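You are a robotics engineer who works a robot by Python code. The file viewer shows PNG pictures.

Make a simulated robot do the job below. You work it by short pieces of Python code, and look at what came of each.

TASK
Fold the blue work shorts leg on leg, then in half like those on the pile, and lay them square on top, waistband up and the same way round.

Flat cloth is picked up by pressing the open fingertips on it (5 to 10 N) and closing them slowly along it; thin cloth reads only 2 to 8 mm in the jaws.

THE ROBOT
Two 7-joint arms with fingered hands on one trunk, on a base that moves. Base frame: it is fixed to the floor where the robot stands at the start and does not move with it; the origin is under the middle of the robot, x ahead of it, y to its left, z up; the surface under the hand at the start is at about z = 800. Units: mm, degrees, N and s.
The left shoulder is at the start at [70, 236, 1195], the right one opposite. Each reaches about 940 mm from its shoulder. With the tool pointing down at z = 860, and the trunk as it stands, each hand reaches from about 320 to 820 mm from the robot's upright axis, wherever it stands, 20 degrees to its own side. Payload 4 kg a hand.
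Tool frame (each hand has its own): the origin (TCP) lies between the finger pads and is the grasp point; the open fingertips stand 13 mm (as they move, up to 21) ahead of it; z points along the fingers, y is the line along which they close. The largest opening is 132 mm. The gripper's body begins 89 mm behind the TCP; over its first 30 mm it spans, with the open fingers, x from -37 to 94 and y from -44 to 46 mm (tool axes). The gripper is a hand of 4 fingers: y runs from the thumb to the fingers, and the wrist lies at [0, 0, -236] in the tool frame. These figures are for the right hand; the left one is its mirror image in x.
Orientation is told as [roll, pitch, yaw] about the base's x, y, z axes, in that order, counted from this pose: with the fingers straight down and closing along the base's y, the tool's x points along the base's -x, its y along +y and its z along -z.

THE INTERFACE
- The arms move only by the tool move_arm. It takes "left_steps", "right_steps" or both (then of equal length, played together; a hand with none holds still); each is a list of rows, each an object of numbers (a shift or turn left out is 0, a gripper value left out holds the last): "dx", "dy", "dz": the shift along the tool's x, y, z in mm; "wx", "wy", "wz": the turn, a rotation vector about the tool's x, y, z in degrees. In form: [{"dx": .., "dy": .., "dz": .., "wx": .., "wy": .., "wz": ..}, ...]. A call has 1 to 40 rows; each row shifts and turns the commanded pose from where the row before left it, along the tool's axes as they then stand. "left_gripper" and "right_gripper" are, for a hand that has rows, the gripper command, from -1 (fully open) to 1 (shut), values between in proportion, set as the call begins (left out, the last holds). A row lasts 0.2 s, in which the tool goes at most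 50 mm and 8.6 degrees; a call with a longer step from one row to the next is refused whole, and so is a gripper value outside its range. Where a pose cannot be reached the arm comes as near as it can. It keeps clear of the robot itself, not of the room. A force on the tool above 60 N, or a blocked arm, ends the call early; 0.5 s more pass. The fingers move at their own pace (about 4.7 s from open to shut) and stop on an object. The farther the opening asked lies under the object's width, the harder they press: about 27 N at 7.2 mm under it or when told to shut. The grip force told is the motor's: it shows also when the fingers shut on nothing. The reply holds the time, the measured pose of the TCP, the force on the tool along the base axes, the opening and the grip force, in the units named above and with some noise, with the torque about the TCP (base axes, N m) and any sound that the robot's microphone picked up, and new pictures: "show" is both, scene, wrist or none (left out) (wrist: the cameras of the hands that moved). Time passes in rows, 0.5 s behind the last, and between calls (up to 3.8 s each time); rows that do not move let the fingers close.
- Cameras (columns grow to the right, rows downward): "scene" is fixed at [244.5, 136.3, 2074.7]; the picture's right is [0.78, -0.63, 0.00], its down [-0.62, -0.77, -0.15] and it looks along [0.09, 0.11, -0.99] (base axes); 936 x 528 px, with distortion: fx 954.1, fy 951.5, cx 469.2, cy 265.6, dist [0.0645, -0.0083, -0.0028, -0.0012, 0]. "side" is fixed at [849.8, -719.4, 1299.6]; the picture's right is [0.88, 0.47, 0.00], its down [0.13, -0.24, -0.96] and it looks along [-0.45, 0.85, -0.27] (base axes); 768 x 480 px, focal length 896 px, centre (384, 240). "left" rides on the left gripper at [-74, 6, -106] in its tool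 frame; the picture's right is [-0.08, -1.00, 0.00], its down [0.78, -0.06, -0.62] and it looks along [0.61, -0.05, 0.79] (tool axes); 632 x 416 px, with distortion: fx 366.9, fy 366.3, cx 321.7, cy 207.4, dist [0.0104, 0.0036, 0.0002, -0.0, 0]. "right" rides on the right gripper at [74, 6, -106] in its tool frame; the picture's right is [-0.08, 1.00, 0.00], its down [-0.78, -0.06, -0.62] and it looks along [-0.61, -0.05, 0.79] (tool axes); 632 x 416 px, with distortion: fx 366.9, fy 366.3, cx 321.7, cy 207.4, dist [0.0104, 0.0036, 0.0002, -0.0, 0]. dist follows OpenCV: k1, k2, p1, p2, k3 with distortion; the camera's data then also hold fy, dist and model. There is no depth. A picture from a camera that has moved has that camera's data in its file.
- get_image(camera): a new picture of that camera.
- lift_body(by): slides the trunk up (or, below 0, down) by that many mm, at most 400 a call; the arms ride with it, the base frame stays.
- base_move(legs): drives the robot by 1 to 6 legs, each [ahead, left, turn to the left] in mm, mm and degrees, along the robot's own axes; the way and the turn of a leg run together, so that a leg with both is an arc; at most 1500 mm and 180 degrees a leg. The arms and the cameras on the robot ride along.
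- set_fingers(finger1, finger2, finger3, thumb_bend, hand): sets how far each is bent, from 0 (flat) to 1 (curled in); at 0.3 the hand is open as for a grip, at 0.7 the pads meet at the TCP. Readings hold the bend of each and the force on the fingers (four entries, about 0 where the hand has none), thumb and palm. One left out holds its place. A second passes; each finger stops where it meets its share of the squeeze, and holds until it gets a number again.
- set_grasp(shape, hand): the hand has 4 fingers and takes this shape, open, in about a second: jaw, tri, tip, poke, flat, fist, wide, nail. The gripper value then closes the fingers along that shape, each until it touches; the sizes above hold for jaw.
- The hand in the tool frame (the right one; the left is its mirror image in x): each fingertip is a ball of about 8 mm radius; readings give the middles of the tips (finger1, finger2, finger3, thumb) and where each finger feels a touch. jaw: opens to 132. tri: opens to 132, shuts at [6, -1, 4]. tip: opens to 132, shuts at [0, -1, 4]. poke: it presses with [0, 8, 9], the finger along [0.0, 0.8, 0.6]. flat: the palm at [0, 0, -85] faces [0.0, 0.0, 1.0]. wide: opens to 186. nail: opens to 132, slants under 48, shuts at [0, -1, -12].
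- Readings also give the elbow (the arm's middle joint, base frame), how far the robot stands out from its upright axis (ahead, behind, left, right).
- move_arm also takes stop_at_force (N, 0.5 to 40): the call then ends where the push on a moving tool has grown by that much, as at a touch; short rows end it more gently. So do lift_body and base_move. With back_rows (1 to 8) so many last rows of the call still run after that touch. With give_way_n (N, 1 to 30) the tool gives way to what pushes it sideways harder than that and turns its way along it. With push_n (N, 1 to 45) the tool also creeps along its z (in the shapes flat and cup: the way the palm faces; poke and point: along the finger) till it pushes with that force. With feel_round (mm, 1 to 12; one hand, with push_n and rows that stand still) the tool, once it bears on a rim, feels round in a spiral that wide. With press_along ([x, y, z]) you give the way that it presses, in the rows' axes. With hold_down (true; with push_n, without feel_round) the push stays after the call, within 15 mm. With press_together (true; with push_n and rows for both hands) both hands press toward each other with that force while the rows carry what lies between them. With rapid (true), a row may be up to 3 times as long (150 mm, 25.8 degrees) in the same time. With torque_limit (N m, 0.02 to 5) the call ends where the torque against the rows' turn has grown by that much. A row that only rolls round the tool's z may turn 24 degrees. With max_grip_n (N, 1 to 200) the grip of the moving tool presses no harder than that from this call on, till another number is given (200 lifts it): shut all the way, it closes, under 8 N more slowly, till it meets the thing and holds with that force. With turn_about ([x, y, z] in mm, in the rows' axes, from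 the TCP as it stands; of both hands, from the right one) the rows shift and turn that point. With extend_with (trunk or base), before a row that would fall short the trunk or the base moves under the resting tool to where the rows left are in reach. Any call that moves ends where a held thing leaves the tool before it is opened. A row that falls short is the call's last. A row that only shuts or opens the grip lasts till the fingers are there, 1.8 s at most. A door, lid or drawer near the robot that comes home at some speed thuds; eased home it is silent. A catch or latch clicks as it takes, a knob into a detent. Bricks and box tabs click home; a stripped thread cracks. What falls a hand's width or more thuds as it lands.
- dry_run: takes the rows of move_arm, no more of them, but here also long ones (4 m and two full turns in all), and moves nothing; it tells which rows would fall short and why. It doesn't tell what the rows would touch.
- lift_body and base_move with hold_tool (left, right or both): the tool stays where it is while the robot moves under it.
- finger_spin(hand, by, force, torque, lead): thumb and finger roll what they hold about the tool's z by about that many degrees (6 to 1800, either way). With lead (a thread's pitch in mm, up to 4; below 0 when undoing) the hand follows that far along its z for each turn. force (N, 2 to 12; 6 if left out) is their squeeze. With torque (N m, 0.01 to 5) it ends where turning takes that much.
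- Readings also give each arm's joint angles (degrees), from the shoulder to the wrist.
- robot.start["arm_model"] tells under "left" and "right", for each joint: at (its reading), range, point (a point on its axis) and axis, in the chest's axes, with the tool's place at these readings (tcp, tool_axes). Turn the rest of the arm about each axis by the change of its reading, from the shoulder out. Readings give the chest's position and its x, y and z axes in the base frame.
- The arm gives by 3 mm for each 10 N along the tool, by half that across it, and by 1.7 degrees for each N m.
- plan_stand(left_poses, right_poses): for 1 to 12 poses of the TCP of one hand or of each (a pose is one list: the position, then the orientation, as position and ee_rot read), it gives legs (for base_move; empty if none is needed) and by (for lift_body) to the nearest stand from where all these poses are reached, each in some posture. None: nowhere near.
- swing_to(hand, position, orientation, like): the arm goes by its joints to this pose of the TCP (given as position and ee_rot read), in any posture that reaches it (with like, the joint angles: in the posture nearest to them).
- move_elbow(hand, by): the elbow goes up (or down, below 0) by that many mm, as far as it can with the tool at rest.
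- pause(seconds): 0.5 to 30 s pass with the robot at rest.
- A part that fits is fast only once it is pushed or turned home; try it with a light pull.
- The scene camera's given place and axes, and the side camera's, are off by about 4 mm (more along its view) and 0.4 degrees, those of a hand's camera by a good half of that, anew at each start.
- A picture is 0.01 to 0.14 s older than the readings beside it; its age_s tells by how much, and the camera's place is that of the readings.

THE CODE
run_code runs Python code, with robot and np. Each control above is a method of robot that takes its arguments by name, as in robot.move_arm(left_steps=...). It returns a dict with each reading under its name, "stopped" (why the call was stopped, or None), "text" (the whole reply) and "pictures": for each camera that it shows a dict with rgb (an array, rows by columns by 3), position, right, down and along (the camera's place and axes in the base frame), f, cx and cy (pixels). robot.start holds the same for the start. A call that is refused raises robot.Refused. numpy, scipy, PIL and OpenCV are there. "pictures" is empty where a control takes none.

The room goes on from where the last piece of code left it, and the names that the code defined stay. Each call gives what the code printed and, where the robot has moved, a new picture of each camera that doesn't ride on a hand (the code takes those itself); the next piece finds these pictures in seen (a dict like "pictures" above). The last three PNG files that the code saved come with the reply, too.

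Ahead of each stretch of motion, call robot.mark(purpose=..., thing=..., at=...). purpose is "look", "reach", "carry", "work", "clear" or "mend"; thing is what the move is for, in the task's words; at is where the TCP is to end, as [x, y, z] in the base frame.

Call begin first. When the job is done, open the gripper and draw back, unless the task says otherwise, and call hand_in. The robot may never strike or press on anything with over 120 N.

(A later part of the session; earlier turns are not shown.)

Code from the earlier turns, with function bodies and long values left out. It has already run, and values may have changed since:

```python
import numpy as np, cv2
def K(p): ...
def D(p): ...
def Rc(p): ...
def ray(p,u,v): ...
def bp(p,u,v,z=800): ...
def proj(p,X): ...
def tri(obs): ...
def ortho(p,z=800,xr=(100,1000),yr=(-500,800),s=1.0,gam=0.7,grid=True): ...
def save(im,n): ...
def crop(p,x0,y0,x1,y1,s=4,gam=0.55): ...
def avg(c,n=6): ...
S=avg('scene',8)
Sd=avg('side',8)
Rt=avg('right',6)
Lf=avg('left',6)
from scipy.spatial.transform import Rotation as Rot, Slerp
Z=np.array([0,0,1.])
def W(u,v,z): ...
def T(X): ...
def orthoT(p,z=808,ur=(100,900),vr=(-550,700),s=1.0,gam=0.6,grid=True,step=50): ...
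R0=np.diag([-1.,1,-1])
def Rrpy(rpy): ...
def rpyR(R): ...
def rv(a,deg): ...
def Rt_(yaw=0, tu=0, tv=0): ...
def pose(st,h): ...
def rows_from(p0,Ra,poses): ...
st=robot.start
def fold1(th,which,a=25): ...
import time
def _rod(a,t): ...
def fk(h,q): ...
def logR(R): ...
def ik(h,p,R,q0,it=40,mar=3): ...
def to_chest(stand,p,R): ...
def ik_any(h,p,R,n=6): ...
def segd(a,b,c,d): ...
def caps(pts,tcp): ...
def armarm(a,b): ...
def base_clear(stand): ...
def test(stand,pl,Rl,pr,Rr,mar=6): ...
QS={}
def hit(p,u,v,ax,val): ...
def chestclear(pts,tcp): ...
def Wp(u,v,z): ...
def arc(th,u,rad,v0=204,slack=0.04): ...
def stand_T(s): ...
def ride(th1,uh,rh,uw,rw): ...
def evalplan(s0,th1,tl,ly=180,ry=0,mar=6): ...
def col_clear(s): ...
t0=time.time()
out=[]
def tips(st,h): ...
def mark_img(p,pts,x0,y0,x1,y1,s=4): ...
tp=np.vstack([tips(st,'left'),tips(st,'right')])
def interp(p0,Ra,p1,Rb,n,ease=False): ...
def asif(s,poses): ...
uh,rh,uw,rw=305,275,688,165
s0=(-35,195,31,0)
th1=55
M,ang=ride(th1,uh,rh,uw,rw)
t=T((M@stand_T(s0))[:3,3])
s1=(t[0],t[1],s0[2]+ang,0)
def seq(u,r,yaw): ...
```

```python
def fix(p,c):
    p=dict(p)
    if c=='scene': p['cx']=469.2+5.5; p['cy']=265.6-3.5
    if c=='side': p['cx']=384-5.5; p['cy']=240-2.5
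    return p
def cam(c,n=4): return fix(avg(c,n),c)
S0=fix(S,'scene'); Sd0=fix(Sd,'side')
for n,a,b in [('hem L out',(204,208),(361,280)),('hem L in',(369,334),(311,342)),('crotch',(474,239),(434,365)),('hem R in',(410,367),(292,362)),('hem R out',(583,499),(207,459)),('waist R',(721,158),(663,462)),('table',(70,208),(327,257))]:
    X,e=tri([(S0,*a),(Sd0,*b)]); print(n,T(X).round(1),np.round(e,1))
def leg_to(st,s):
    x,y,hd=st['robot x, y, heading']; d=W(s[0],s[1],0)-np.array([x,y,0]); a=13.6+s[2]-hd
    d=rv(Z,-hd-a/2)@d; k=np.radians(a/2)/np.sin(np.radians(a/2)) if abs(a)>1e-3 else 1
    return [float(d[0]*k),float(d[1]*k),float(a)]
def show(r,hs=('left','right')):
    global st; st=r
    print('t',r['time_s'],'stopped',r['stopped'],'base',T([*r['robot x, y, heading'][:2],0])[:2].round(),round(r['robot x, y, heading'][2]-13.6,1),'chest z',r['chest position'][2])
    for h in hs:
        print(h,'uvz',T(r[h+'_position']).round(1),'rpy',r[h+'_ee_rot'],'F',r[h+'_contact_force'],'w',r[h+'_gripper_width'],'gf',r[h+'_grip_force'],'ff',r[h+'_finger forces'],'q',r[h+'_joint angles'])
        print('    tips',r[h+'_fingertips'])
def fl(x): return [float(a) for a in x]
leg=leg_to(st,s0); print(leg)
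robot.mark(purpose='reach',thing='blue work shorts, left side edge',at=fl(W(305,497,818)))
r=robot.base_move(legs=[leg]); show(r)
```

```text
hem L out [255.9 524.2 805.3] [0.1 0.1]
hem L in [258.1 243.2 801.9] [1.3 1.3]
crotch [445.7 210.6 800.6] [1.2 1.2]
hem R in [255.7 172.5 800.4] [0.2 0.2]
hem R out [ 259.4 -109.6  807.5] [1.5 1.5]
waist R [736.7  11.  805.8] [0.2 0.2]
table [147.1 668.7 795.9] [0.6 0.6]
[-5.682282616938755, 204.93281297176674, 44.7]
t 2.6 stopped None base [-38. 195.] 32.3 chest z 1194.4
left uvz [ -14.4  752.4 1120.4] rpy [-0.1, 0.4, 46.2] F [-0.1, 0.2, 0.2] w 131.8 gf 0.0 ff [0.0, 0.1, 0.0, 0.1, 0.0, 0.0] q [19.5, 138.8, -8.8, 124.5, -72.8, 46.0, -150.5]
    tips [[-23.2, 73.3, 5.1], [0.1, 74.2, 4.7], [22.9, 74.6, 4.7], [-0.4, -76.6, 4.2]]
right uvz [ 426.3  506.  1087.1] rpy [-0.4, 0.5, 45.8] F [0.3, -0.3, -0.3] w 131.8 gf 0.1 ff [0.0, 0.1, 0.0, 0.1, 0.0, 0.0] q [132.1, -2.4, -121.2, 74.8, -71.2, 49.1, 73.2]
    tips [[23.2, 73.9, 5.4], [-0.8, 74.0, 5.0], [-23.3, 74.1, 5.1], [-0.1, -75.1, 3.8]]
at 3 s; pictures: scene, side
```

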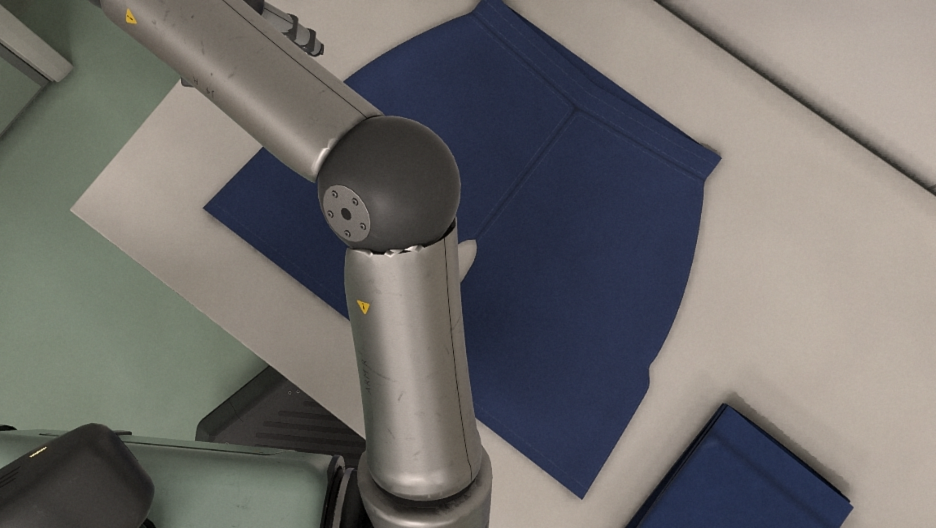

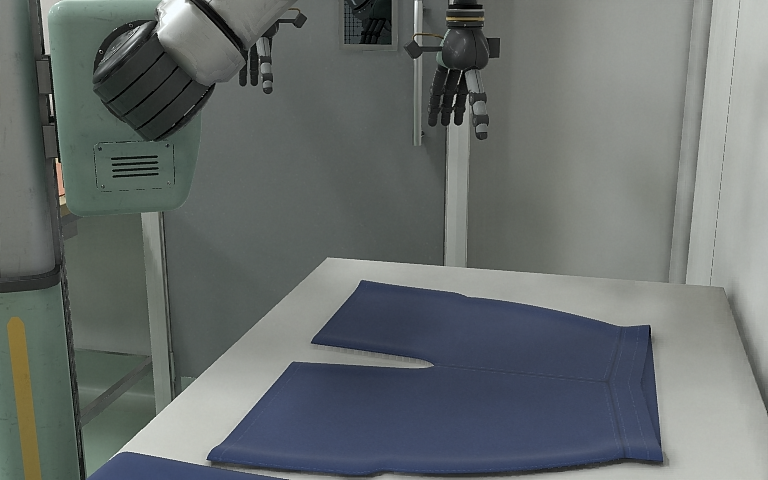

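```python
S1=cam('scene',6)
save(orthoT(S1,850,ur=(200,520),vr=(-480,-120),s=3,step=50),'o1.png')
save(orthoT(S1,805,ur=(560,780),vr=(300,520),s=4,step=20),'o2.png')
R1=cam('right',3); save(orthoT(R1,805,ur=(400,860),vr=(200,700),s=2),'o3.png')
```

```text
at 3 s; pictures: o1.png, o2.png, o3.png
```

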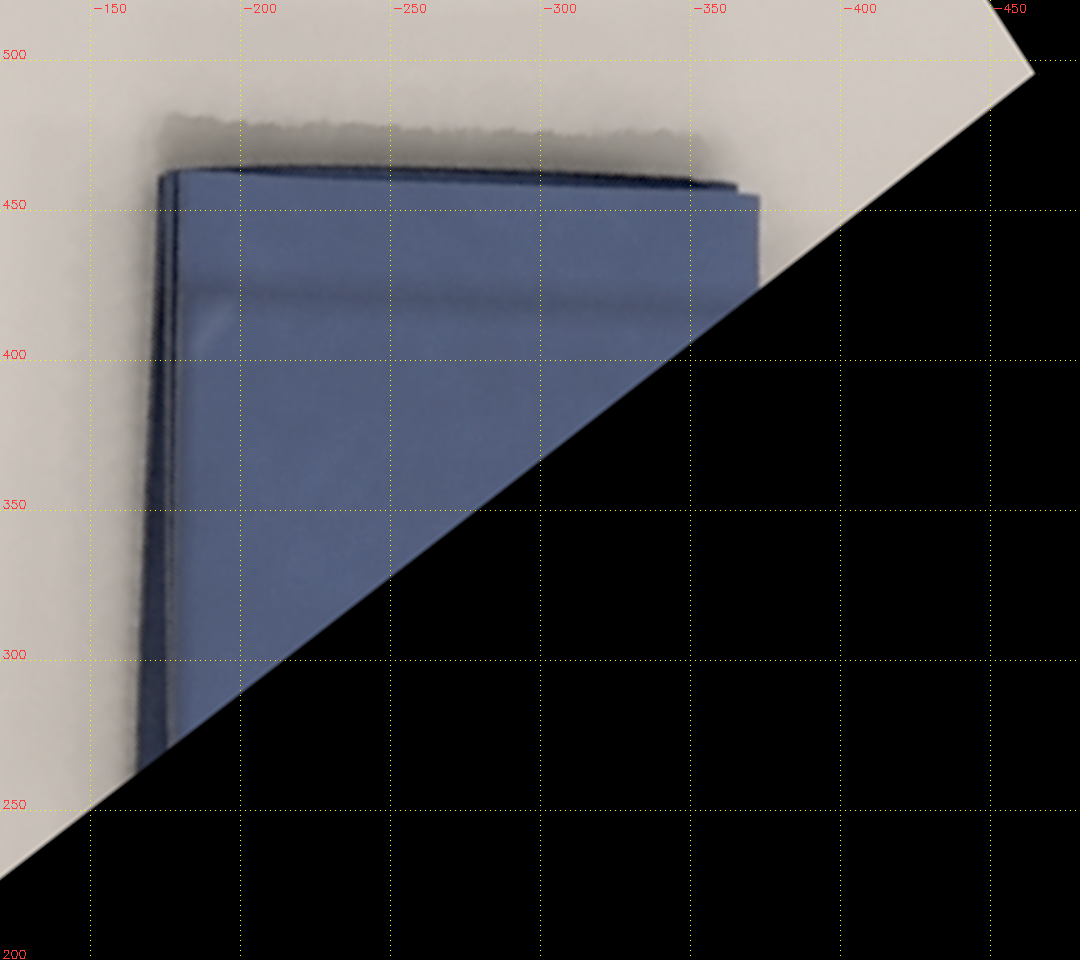

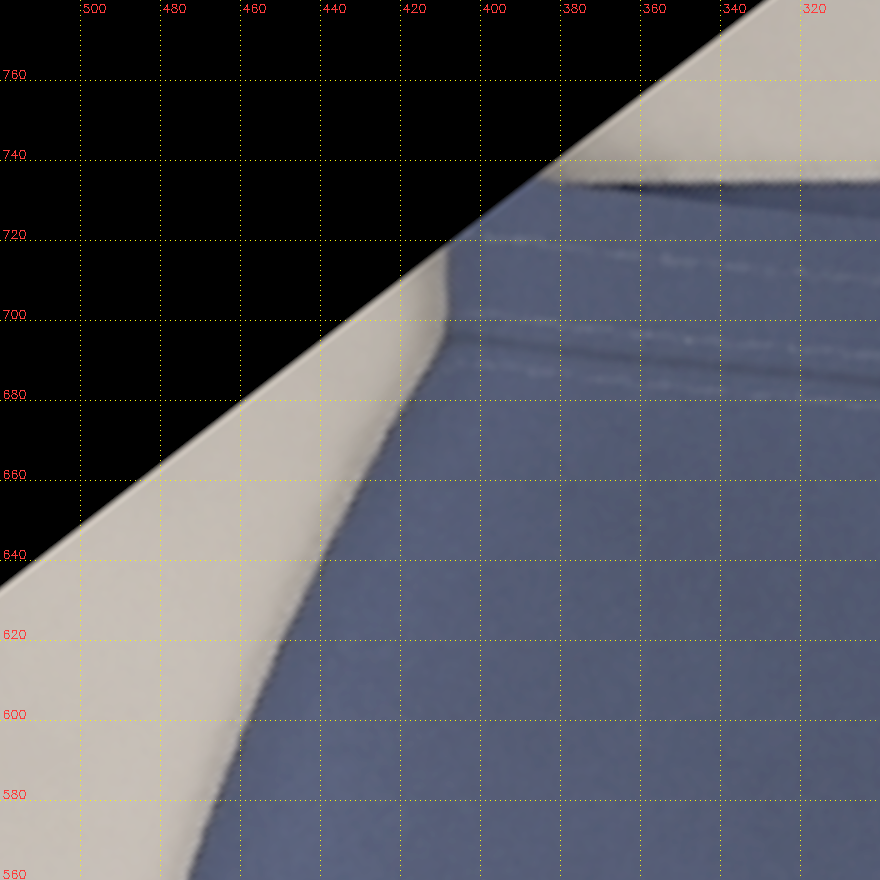

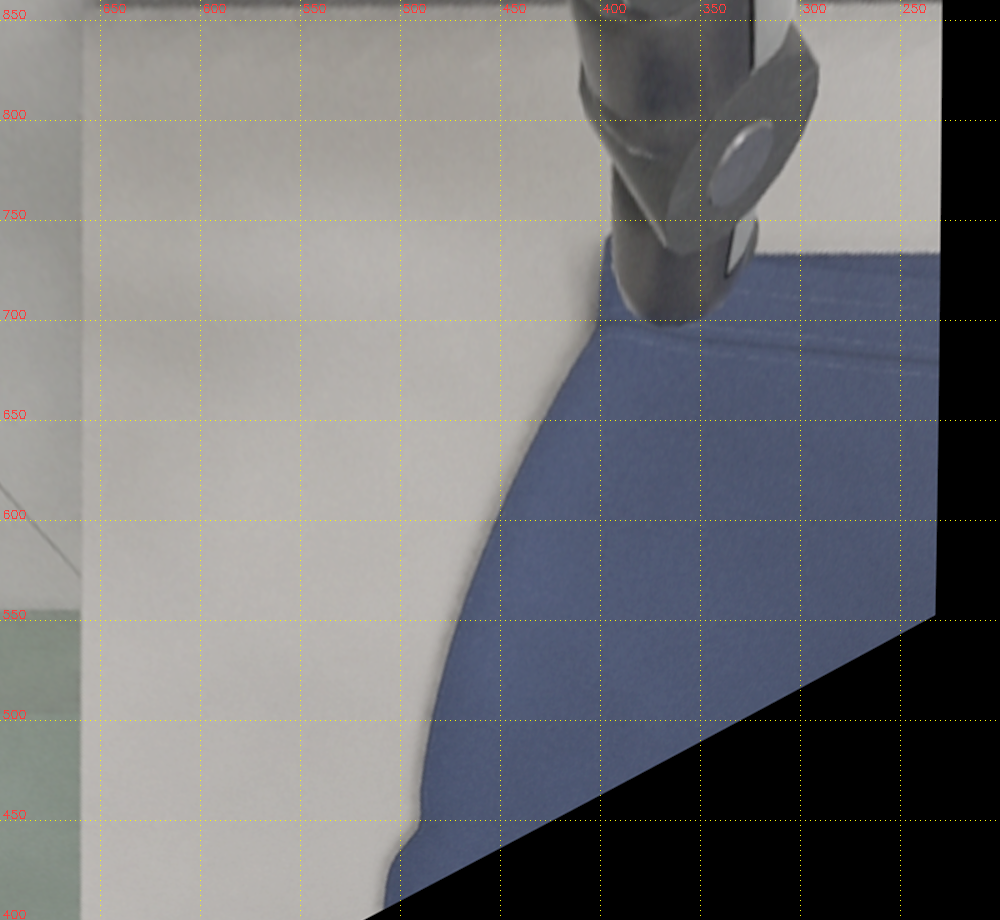

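```python
def G(w): return float(np.clip(1-2*w/132,-1,1))
def nrows(p0,Ra,p1,Rb,mm=32,deg=6.5): return max(1,int(np.ceil(max(np.linalg.norm(p1-p0)/mm,np.degrees(np.linalg.norm(logR(Rb@Ra.T)))/deg))))
def cur_stand(st):
    x,y,hd=st['robot x, y, heading']; t=T([x,y,0]); return (t[0],t[1],hd-13.6,st['chest position'][2]-1194.4)
p0,Ra=pose(st,'right'); p1,Rb=W(685,390,885),Rt_(180)
n=nrows(p0,Ra,p1,Rb); rows=rows_from(p0,Ra,interp(p0,Ra,p1,Rb,n,True))
d=robot.dry_run(right_steps=rows)['text']; print(n,d)
pl,Rl=W(305,499,930),Rt_(180)
pc,Rcx=to_chest(cur_stand(st),pl,Rl); ql,e,_,_=ik('left',pc,Rcx,QS['left'],mar=8); print(ql.round(),e)
assert 'every row' in d and e<1
robot.mark(purpose='reach',thing='blue work shorts, left waist corner',at=fl(W(685,390,818)))
r=robot.move_arm(right_steps=rows,right_gripper=G(50)); show(r,['right'])
robot.mark(purpose='reach',thing='blue work shorts, left hem corner',at=fl(W(305,499,818)))
r=robot.swing_to(hand='left',position=fl(pl),orientation=fl(rpyR(Rl)),like=fl(ql)); show(r)
L2=cam('left',3); R2=cam('right',3)
save(np.hstack([crop(L2,0,0,632,416,1,0.7),crop(R2,0,0,632,416,1,0.7)]),'c1.png')
save(np.hstack([orthoT(L2,804,ur=(230,530),vr=(380,600),s=3,step=20),orthoT(R2,804,ur=(480,780),vr=(300,520),s=3,step=20)]),'o1.png')
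```

```text
23 every row is in reach
right fingertips at the last pose, as now bent (base frame): [[612.0, 473.0, 881.0], [590.0, 468.0, 881.0], [568.0, 462.0, 881.0], [555.0, 613.0, 882.0]]
[ 118.   21. -115.  114.  -66.   18.   59.] 0.017760930064117275
t 8.2 stopped None base [-38. 195.] 32.3 chest z 1194.3
right uvz [683.3 390.2 886.5] rpy [-0.2, 0.2, -166.3] F [0.0, -0.1, -0.1] w 50.3 gf 0.0 ff [0.0, 0.1, 0.0, 0.1, 0.0, 0.1] q [102.6, 7.6, -137.2, 42.0, -65.5, 41.3, -109.5]
    tips [[22.8, 33.3, 5.6], [-0.4, 33.2, 5.3], [-23.0, 32.4, 5.5], [-0.6, -35.7, 4.8]]
t 13.8 stopped None base [-38. 195.] 32.3 chest z 1193.6
left uvz [304.7 498.5 929.7] rpy [0.0, -0.1, -166.4] F [0.1, -0.2, 0.6] w 131.8 gf 0.1 ff [0.0, 0.0, 0.1, 0.0, 0.0, 0.0] q [117.7, 21.4, -113.9, 115.9, -67.1, 17.3, 60.5]
    tips [[-23.2, 73.3, 5.1], [0.1, 74.2, 4.7], [22.9, 74.6, 4.7], [-0.4, -76.6, 4.2]]
right uvz [684.1 389.7 886. ] rpy [-0.2, 0.1, -166.3] F [0.0, -0.1, -0.1] w 50.3 gf 0.1 ff [0.1, 0.0, 0.1, 0.0, 0.0, 0.0] q [102.9, 7.9, -136.9, 42.5, -65.7, 41.0, -109.4]
    tips [[22.8, 33.3, 5.6], [-0.4, 33.2, 5.3], [-23.0, 32.4, 5.5], [-0.6, -35.7, 4.8]]
at 14 s; pictures: scene, side, c1.png, o1.png
```

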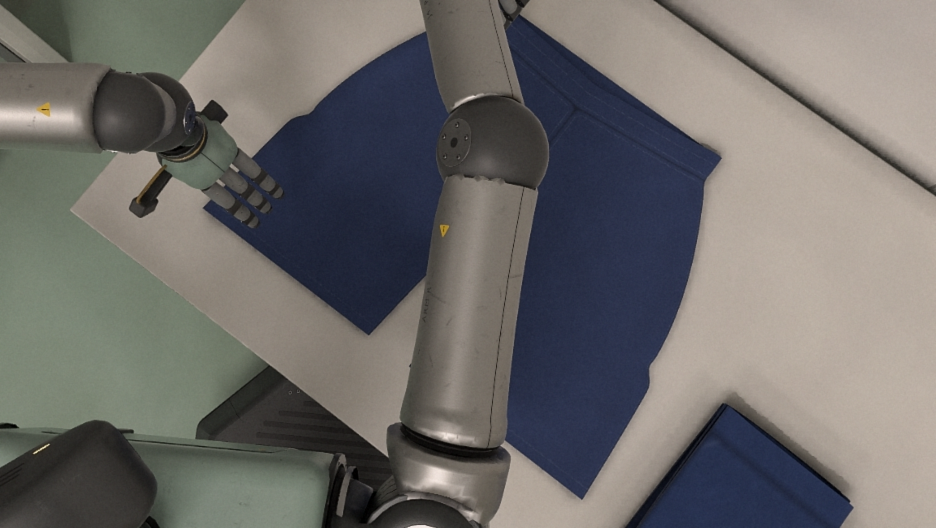

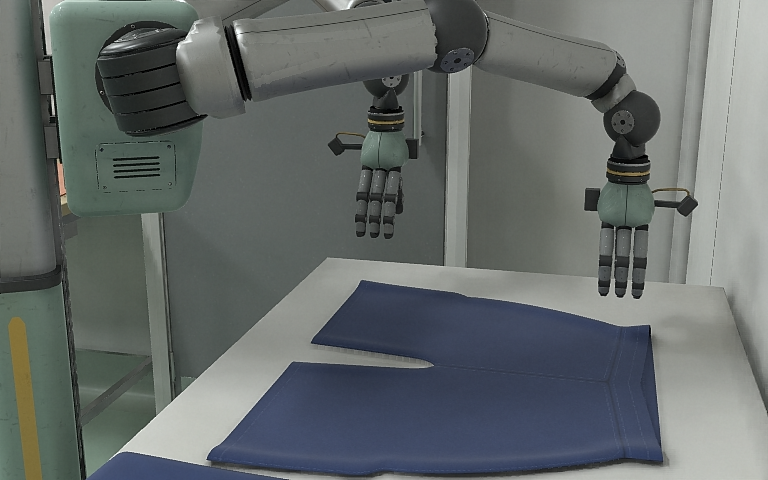

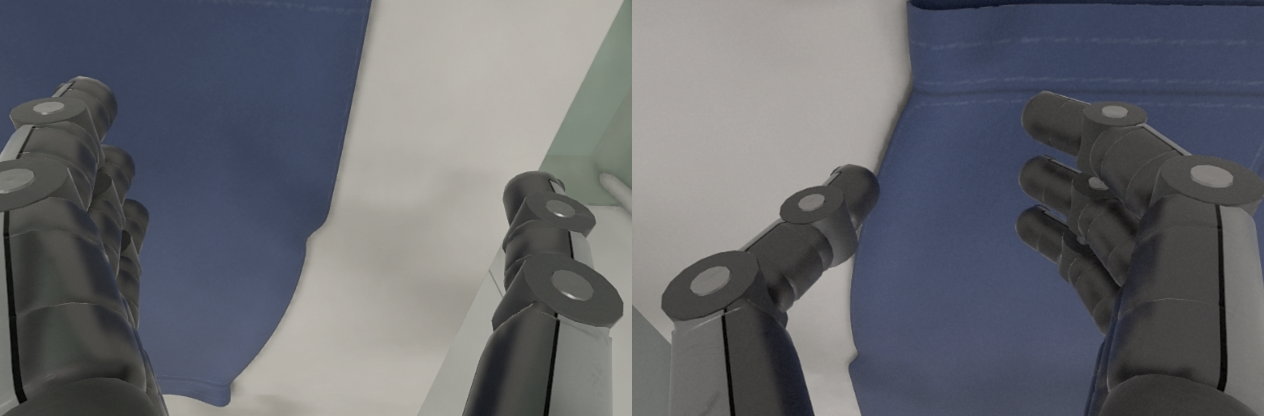

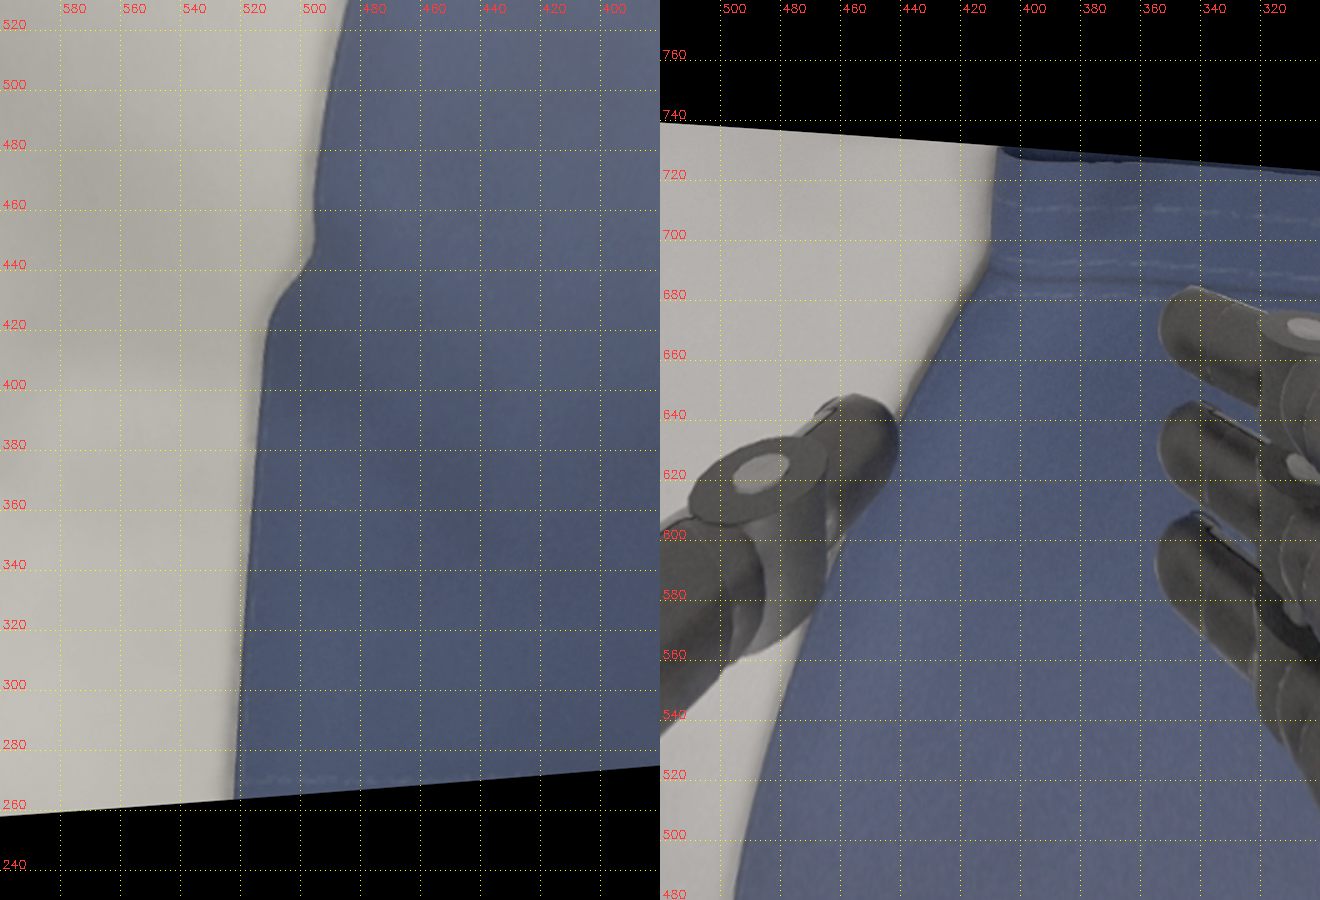

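```python
def both(pl,pr,**kw):
    a={}
    if pl is not None: a['left_steps']=rows_from(*pose(st,'left'),pl)
    if pr is not None: a['right_steps']=rows_from(*pose(st,'right'),pr)
    d=robot.dry_run(**a)['text']
    assert 'short' not in d, d
    return robot.move_arm(**a,**kw)
def still(n): return [dict(dx=0.,dy=0.,dz=0.) for i in range(n)]
def hands(name='c1.png',n=2,s=1):
    global LL,RR
    LL=cam('left',n); RR=cam('right',n)
    save(np.hstack([crop(LL,0,0,632,416,s,0.7),crop(RR,0,0,632,416,s,0.7)]),name)
robot.mark(purpose='reach',thing='blue work shorts, left side edge at hem and waist',at=fl(W(305,498.5,816)))
r=both(interp(*pose(st,'left'),W(305,498.5,828),Rt_(180),14,True),interp(*pose(st,'right'),W(685,392.5,828),Rt_(180),14,True),left_gripper=G(50)); show(r)
r=robot.move_arm(left_steps=still(8),right_steps=still(8),push_n=7); show(r); print(r['text'][:400])
hands()
```

```text
t 17.0 stopped None base [-38. 195.] 32.3 chest z 1193.9
left uvz [305.1 499.2 827.6] rpy [-0.1, -0.1, -166.3] F [0.4, -0.2, 0.5] w 50.3 gf 0.1 ff [0.1, 0.0, 0.0, 0.1, 0.0, 0.1] q [107.0, 18.2, -120.8, 112.2, -60.9, 5.6, 59.0]
    tips [[-22.6, 33.1, 4.6], [0.1, 33.6, 4.8], [22.7, 33.2, 5.5], [0.0, -35.1, 4.2]]
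right uvz [684.8 392.6 827.7] rpy [0.3, -0.1, -166.6] F [-0.1, -0.2, 0.2] w 50.3 gf 0.0 ff [0.1, 0.1, 0.1, 0.1, 0.0, 0.0] q [94.8, 5.0, -136.7, 33.9, -64.4, 39.9, -111.3]
    tips [[22.8, 33.3, 5.6], [-0.4, 33.2, 5.3], [-23.0, 32.4, 5.5], [-0.6, -35.7, 4.8]]
t 19.1 stopped None base [-38. 195.] 32.3 chest z 1193.9
left uvz [304.5 498.6 816.2] rpy [0.2, -0.1, -166.4] F [-0.8, 0.0, 6.5] w 50.3 gf 0.0 ff [0.0, 0.1, 0.0, 0.0, 0.1, 0.0] q [105.4, 18.1, -121.4, 111.2, -60.1, 4.6, 58.1]
    tips [[-22.6, 33.1, 4.6], [0.1, 33.6, 4.8], [22.7, 33.2, 5.5], [0.0, -35.1, 4.2]]
right uvz [685.7 392.  815.3] rpy [0.6, 0.2, -166.6] F [0.1, 1.2, 8.1] w 49.5 gf 0.1 ff [0.0, 0.1, 0.1, 0.1, 0.1, 0.0] q [93.0, 3.8, -138.5, 31.7, -62.9, 41.0, -110.8]
    tips [[22.8, 33.3, 5.6], [-0.4, 33.2, 5.3], [-23.0, 32.4, 5.5], [-0.6, -35.7, 4.8]]
time_s: 19.1
left_position: [178.7, 556.2, 816.2]
left_ee_rot: [0.2, -0.1, -166.4]
left_contact_force: [-0.8, 0.0, 6.5]
left_mean force: [-0.1, 0.19, 3.06]
left_wrist_torque: [-0.2, 0.04, -0.04]
left_gripper_width: 50.3
left_grip_force: 0.0
left_shape: jaw
left_bend: [0.55, 0.55, 0.55, 0.54]
left_finger forces: [0.0, 0.1, 0.0, 0.0, 0.1, 0.0]
left_fingertips: [[-22.6, 33.1, 4.6], [0.1, 33.6, 4.8],
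at 19 s; pictures: scene, side, c1.png
```

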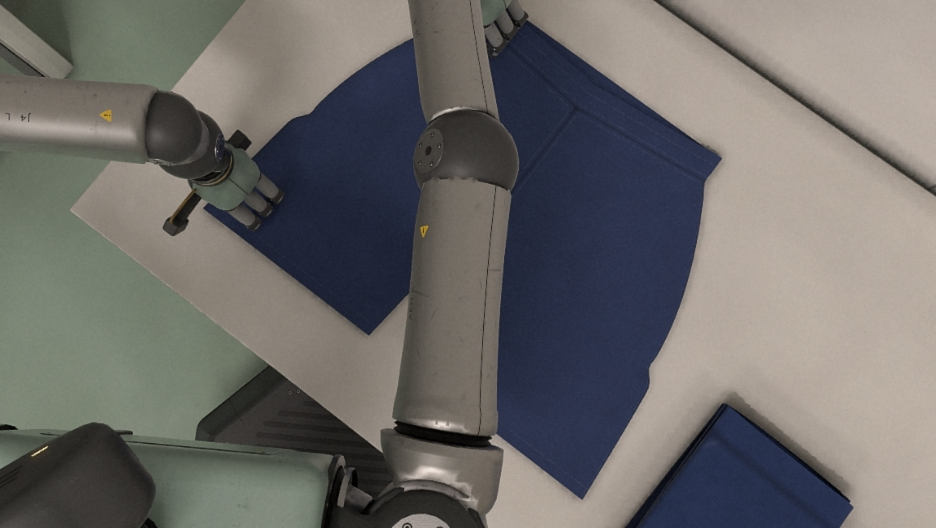

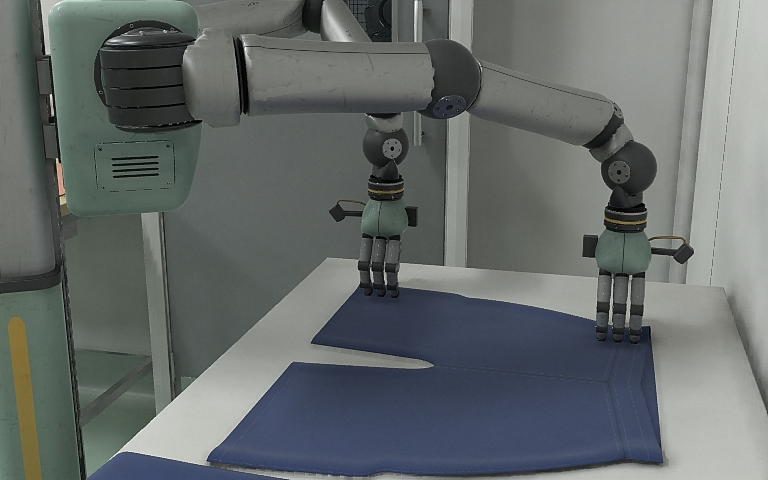

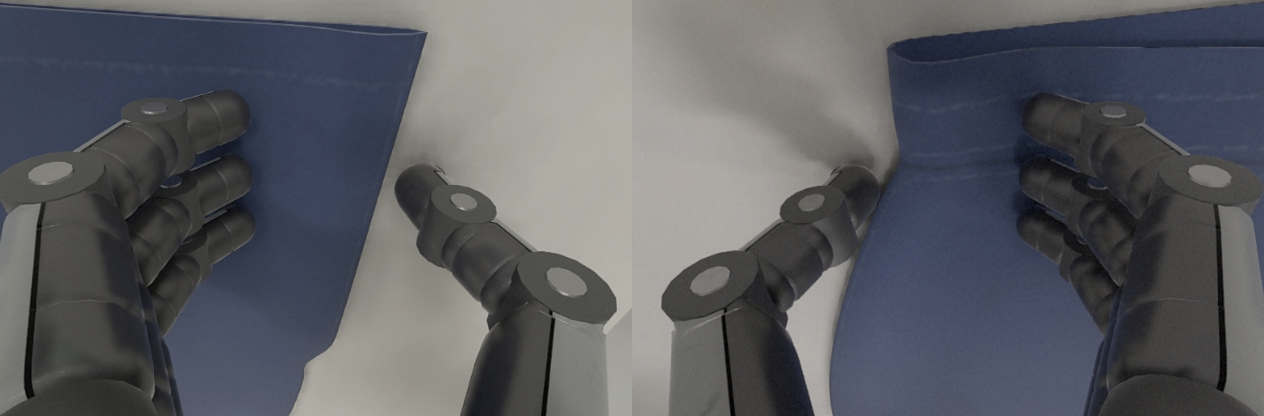

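```python
print(st['left_wrist_torque'],st['right_wrist_torque'])
robot.mark(purpose='work',thing='pinch the left side edge of the blue work shorts',at=fl(W(305,475,816)))
rows=[dict(wx=-2.0,dz=1.0),dict(wx=-2.0,dz=1.0)]+still(2)
r=robot.move_arm(left_steps=rows,right_steps=rows,push_n=7); show(r); print(st['left_wrist_torque'],st['right_wrist_torque'])
rows=[dict(dy=2.6,dz=0.18) for i in range(9)]+still(4)
r=robot.move_arm(left_steps=rows,right_steps=rows,push_n=7,left_gripper=1,right_gripper=1); show(r)
hands()
```

```text
[-0.2, 0.04, -0.04] [-0.21, -0.11, 0.01]
t 20.0 stopped None base [-38. 195.] 32.3 chest z 1193.9
left uvz [304.7 500.  816. ] rpy [3.7, 0.3, -166.5] F [-1.1, 1.3, 8.2] w 50.7 gf 0.1 ff [0.0, 0.1, 0.1, 0.1, 7.0, 0.0] q [104.8, 21.1, -121.2, 111.2, -58.1, 5.7, 55.3]
    tips [[-23.1, 34.4, 6.4], [-0.1, 34.3, 6.6], [22.8, 33.9, 5.8], [-0.1, -35.1, 2.7]]
right uvz [685.5 392.6 814.5] rpy [2.6, 0.3, -166.7] F [0.8, 1.1, 6.9] w 49.9 gf 0.0 ff [0.1, 0.0, 0.0, 0.0, 3.0, 0.1] q [91.8, 0.2, -144.7, 27.2, -62.4, 46.5, -110.0]
    tips [[23.3, 33.2, 5.8], [0.4, 34.0, 6.5], [-22.7, 34.2, 4.9], [0.7, -34.4, 2.8]]
[0.2, 0.13, 0.03] [0.02, -0.02, 0.01]
t 23.1 stopped None base [-38. 195.] 32.3 chest z 1193.8
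left uvz [305.4 475.2 816.3] rpy [4.0, 0.2, -166.5] F [1.0, 1.0, 6.8] w 0.0 gf 27.3 ff [0.0, 0.0, 0.1, 0.1, 0.6, 0.0] q [104.0, 18.6, -119.6, 111.7, -58.6, 5.2, 58.5]
    tips [[-23.2, 1.7, 4.0], [-0.4, 7.2, 5.0], [22.6, 0.6, 4.9], [0.1, -13.1, 3.4]]
right uvz [683.8 368.5 815.9] rpy [2.9, -0.1, -166.6] F [-1.3, -0.3, 6.2] w 0.0 gf 27.1 ff [0.0, 0.0, 0.1, 0.0, 0.0, 0.0] q [94.5, 6.6, -137.1, 36.5, -65.1, 37.8, -111.6]
    tips [[23.6, -3.5, 1.5], [-0.7, 7.8, 6.4], [-22.9, -1.0, 3.3], [0.5, -13.2, 4.2]]
at 23 s; pictures: scene, side, c1.png
```

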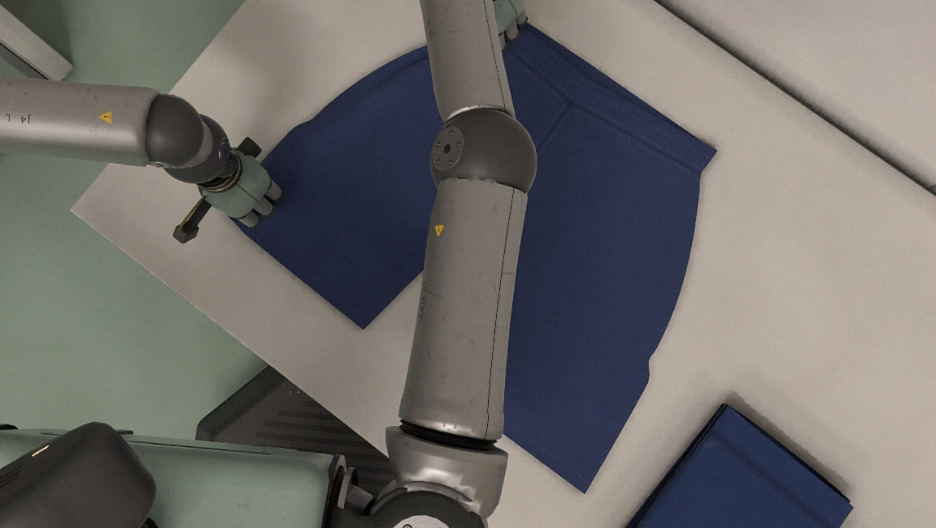

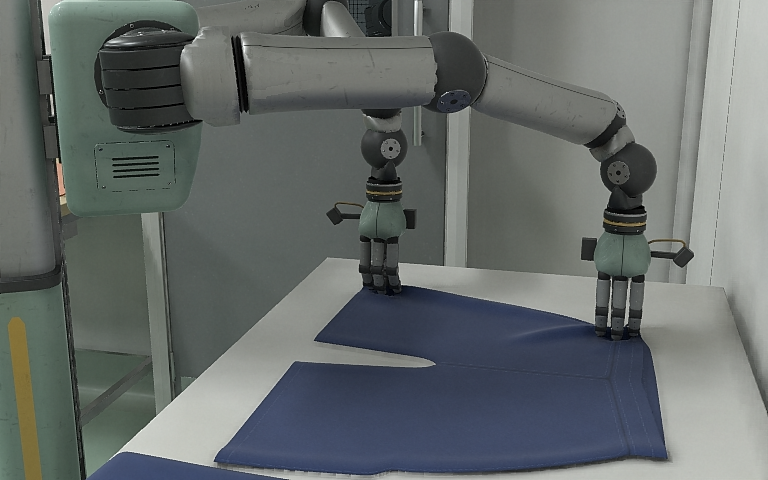

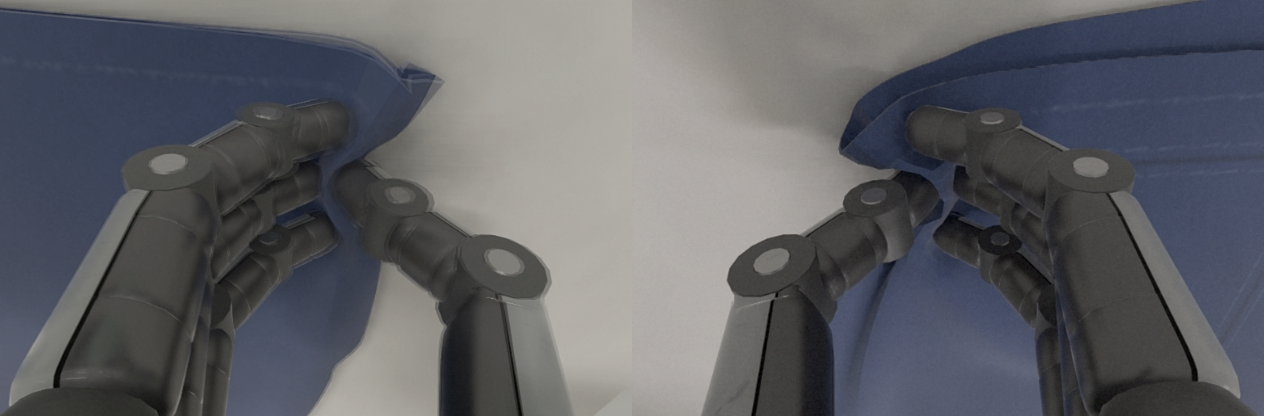

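```python
LL=cam('left',3); RR=cam('right',3)
save(np.hstack([crop(LL,260,20,470,300,3,0.55),crop(RR,180,20,400,300,3,0.55)]),'c1.png')
S2=cam('scene',4)
save(orthoT(S2,804,ur=(200,800),vr=(-200,600),s=1.6),'o1.png')
```

```text
at 24 s; pictures: c1.png, o1.png
```

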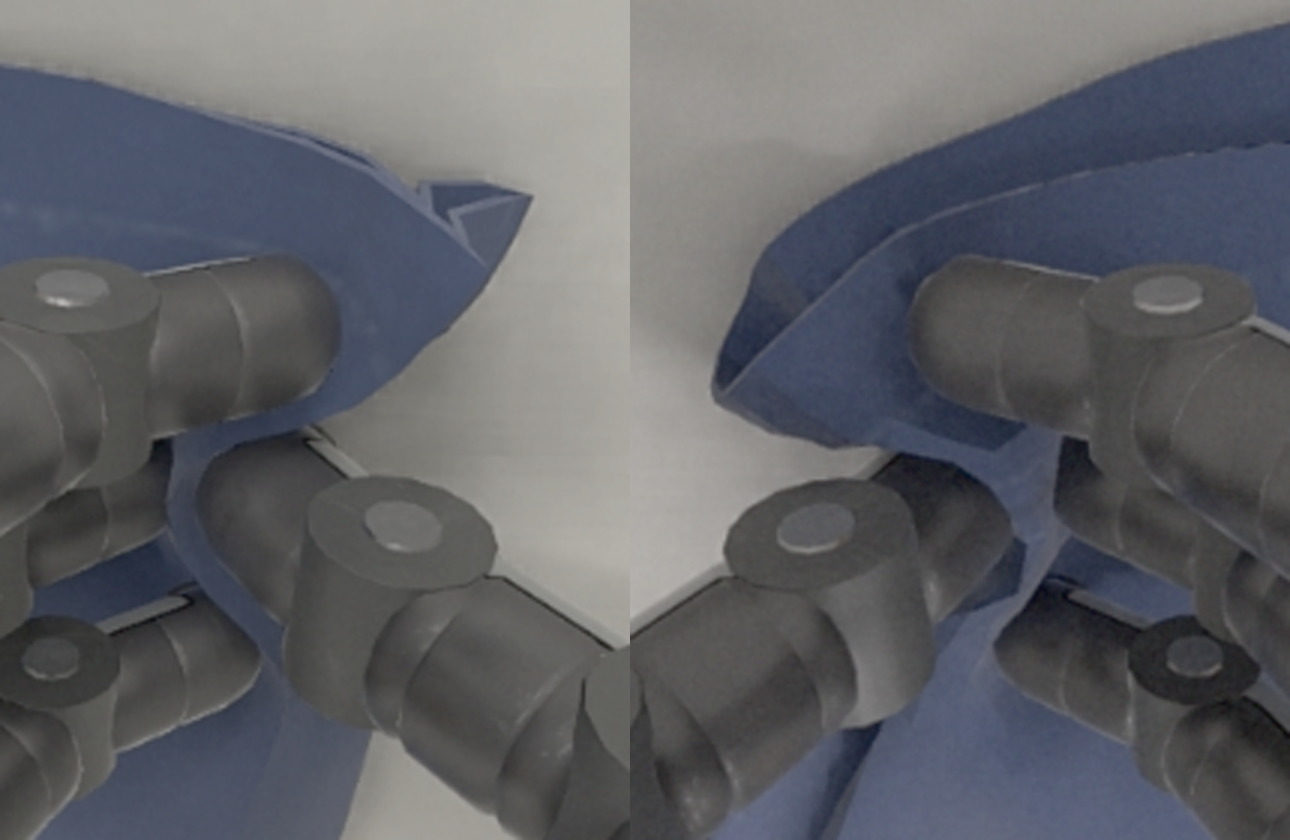

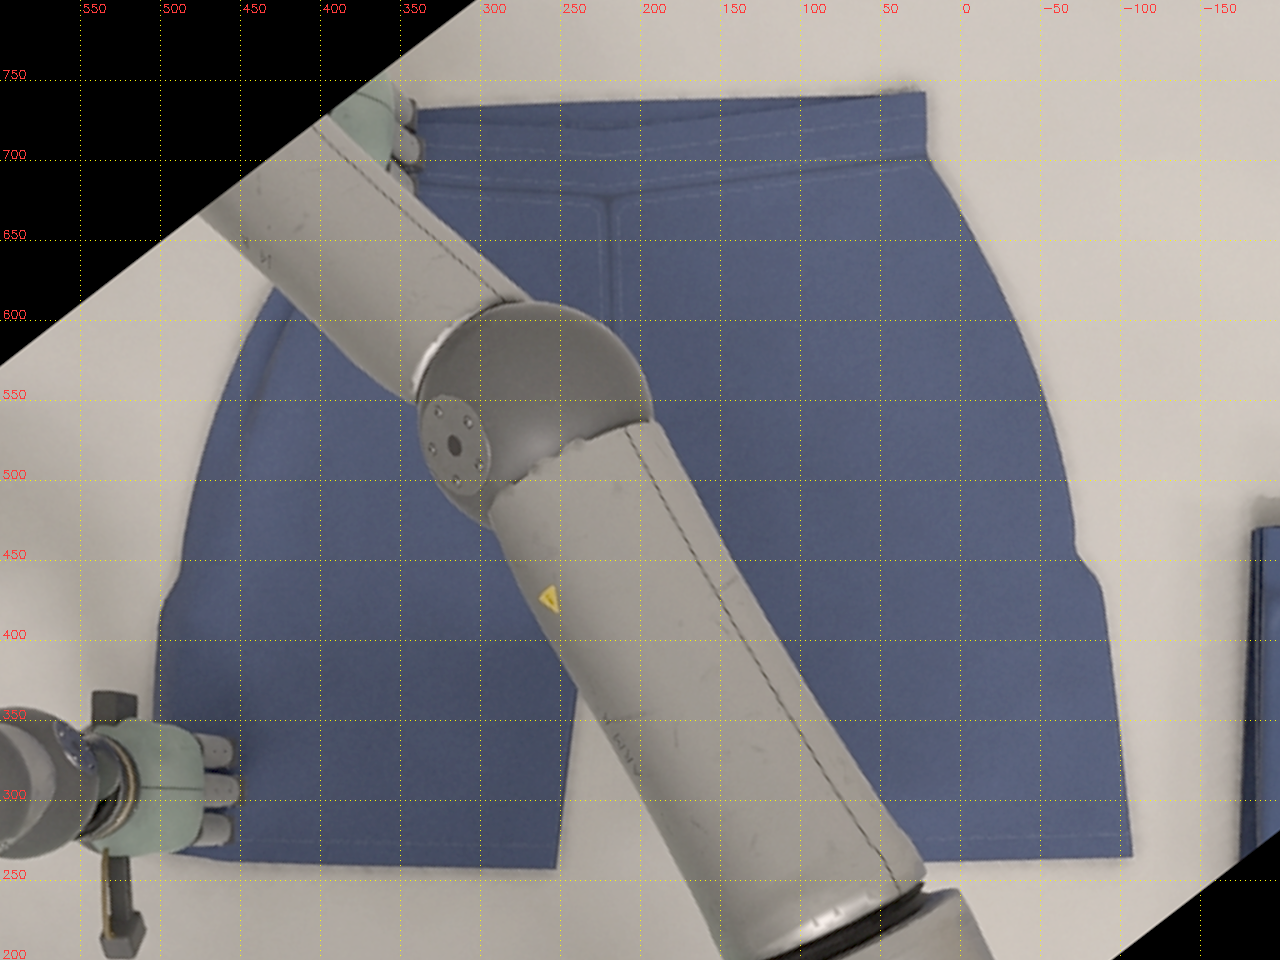

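```python
def arcL(th): 
    t=np.radians(th); k=1-0.035*max(np.sin(t),0)**0.5
    return W(305+5*th/180,214+261*k*np.cos(t),816+261*k*np.sin(t)+12*th/180)
def arcR(th):
    t=np.radians(th); k=1-0.04*max(np.sin(t),0)**0.5
    return W(684+6*th/180,218+150*k*np.cos(t),816+150*k*np.sin(t)+12*th/180)
def rideM(a0,b0,a1,b1):
    ang=np.degrees(np.arctan2(*(b1-a1)[1::-1])-np.arctan2(*(b0-a0)[1::-1]))
    M=np.eye(4); M[:3,:3]=rv(Z,ang); t=(a1+b1)/2-M[:3,:3]@(a0+b0)/2; M[:2,3]=t[:2]; return M,ang
th1=57
M,ang=rideM(arcL(th1),arcR(th1),arcL(180-th1),arcR(180-th1))
sc=cur_stand(st); t=T((M@stand_T(sc))[:3,3]); s1=(t[0],t[1],sc[2]+ang,0); print(ang,np.round(s1),col_clear(s1))
def ez(n): 
    t=np.arange(1,n+1)/n; return 0.4*t+0.6*(0.5-0.5*np.cos(np.pi*t))
f=ez(15)
pl=[(arcL(th1*x),Rt_(180-ang/2*x,-4*(1-x))) for x in f]; pr=[(arcR(th1*x),Rt_(180-ang/2*x,-3*(1-x))) for x in f]
Mi=np.linalg.inv(M)
def back(poses): return [(Mi[:3,:3]@p+Mi[:3,3],Mi[:3,:3]@R) for p,R in poses]
for tl in [0,12]:
    el=back([(arcL(180-th1*(1-x)),Rt_(180+ang/2*(1-x),tl*x)) for x in ez(8)]); er=back([(arcR(180-th1*(1-x)),Rt_(180+ang/2*(1-x),2*tl*x)) for x in ez(8)])
    print(tl,robot.dry_run(left_steps=rows_from(*pose(st,'left'),pl+el),right_steps=rows_from(*pose(st,'right'),pr+er))['text'][:500])
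robot.mark(purpose='work',thing='fold the blue work shorts leg on leg',at=fl(arcL(180)))
r=both(pl,pr); show(r); hands()
```

```text
17.63932229471043 [  28. -177.   50.    0.] 32.64129402096779
0 every row is in reach
left fingertips at the last pose, as now bent (base frame): [[185.0, 298.0, 825.0], [207.0, 283.0, 820.0], [231.0, 292.0, 823.0], [208.0, 301.0, 822.0]]
right fingertips at the last pose, as now bent (base frame): [[617.0, 382.0, 825.0], [593.0, 370.0, 820.0], [571.0, 381.0, 823.0], [595.0, 390.0, 823.0]]
12 left hand would fall short: row 21, 22, 23 (row 21: the arm would meet the robot's body; short by 12.0 mm and 1.0 degrees; the last pose is in reach with the trunk moved by 100.0 mm; with extend_with the robot looks for a place from which the rows are in reach)
left fingertips at the last pose, as now bent (base frame): [[185.0, 298.0, 827.0], [207.0, 284.0, 819.0], [230.0, 292.0, 824.0], [208.0, 301.0, 825.0]]
right fingertips at the last pose, as now bent (base frame): [[617.0, 382.0, 827.0], 
t 27.0 stopped None base [-38. 195.] 32.3 chest z 1193.6
left uvz [ 306.8  351.  1029.2] rpy [0.2, -0.4, -175.0] F [2.2, 0.7, -0.6] w 0.0 gf 27.2 ff [0.0, 0.0, 0.1, 0.0, 0.0, 0.0] q [128.8, 5.0, -100.5, 113.2, -67.2, 32.8, 70.5]
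    tips [[-23.6, -7.6, -1.1], [0.3, 8.9, 5.3], [22.4, -4.7, 1.6], [-0.1, -9.3, 2.8]]
right uvz [685.1 295.7 938.3] rpy [0.1, -0.1, -175.1] F [-2.0, -0.4, -0.3] w 0.0 gf 26.9 ff [0.1, 0.0, 0.0, 0.0, 0.0, 0.1] q [111.5, 25.6, -127.5, 61.6, -74.6, 29.9, -105.4]
    tips [[22.5, -6.2, -0.3], [-0.3, 10.5, 7.0], [-23.4, -3.6, 1.7], [0.0, -9.8, 3.3]]
at 27 s; pictures: scene, side, c1.png
```

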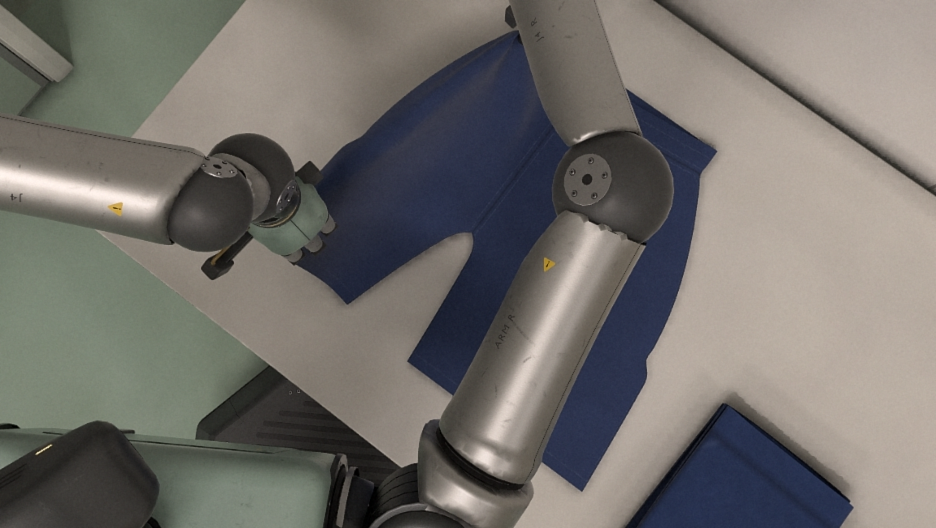

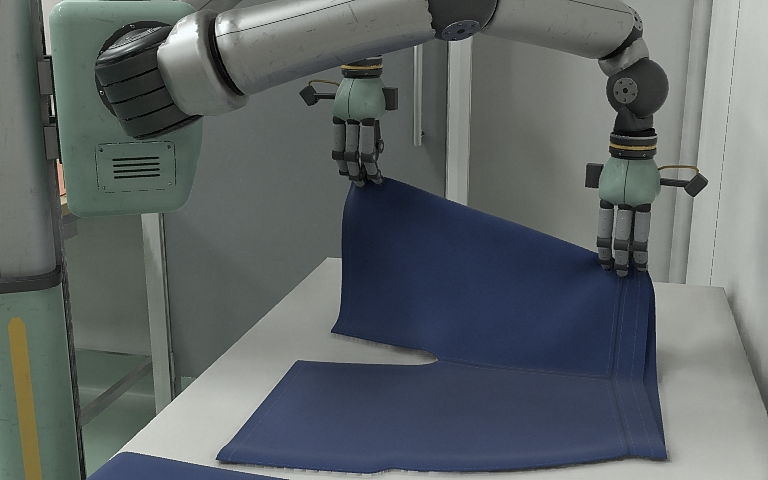

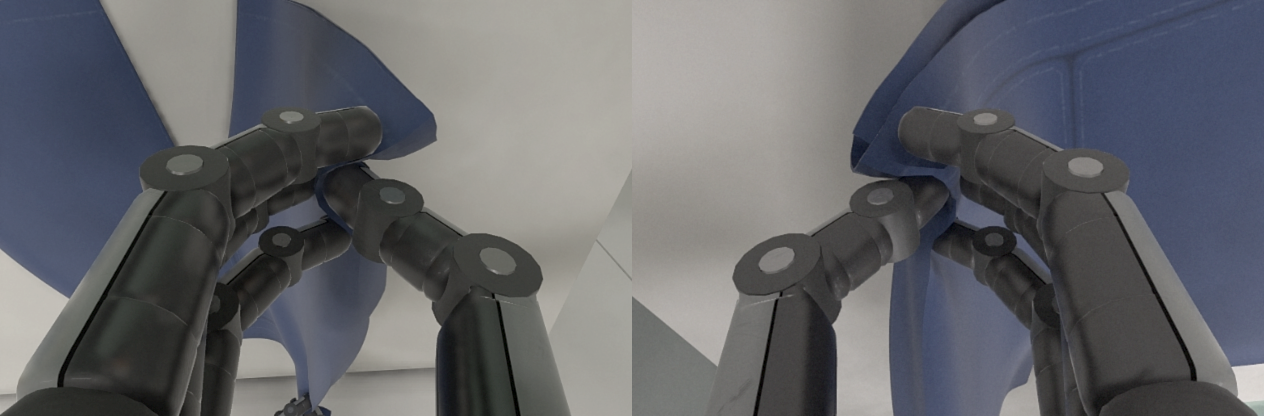

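```python
leg=leg_to(st,(s1[0],s1[1],s1[2]-0.4)); print(leg)
r=robot.base_move(legs=[leg]); show(r); hands()
S3=cam('scene',3); save(orthoT(S3,804,ur=(200,800),vr=(-200,600),s=1.6),'o1.png')
```

```text
[-194.56386020997667, -325.91719448050134, 17.239322294710426]
t 30.7 stopped None base [  25. -174.] 49.0 chest z 1193.7
left uvz [ 311.5   71.2 1028.6] rpy [-0.2, -0.2, -158.2] F [2.0, 1.4, -0.8] w 0.0 gf 27.0 ff [0.0, 0.1, 0.0, 0.0, 0.0, 0.1] q [128.8, 4.9, -100.5, 113.3, -67.2, 32.4, 70.6]
    tips [[-23.6, -7.6, -1.1], [0.3, 8.9, 5.3], [22.4, -4.7, 1.6], [-0.1, -9.3, 2.8]]
right uvz [689.3 128.  938.6] rpy [0.1, -0.1, -158.3] F [-1.8, -0.8, -0.3] w 0.0 gf 26.9 ff [0.0, 0.0, 0.0, 0.0, 0.1, 0.0] q [111.5, 25.7, -127.4, 61.7, -74.6, 29.9, -105.4]
    tips [[23.4, -7.3, -0.7], [0.1, 11.1, 7.3], [-23.4, -3.6, 1.7], [0.1, -8.3, 1.7]]
at 31 s; pictures: scene, side, c1.png, o1.png
```

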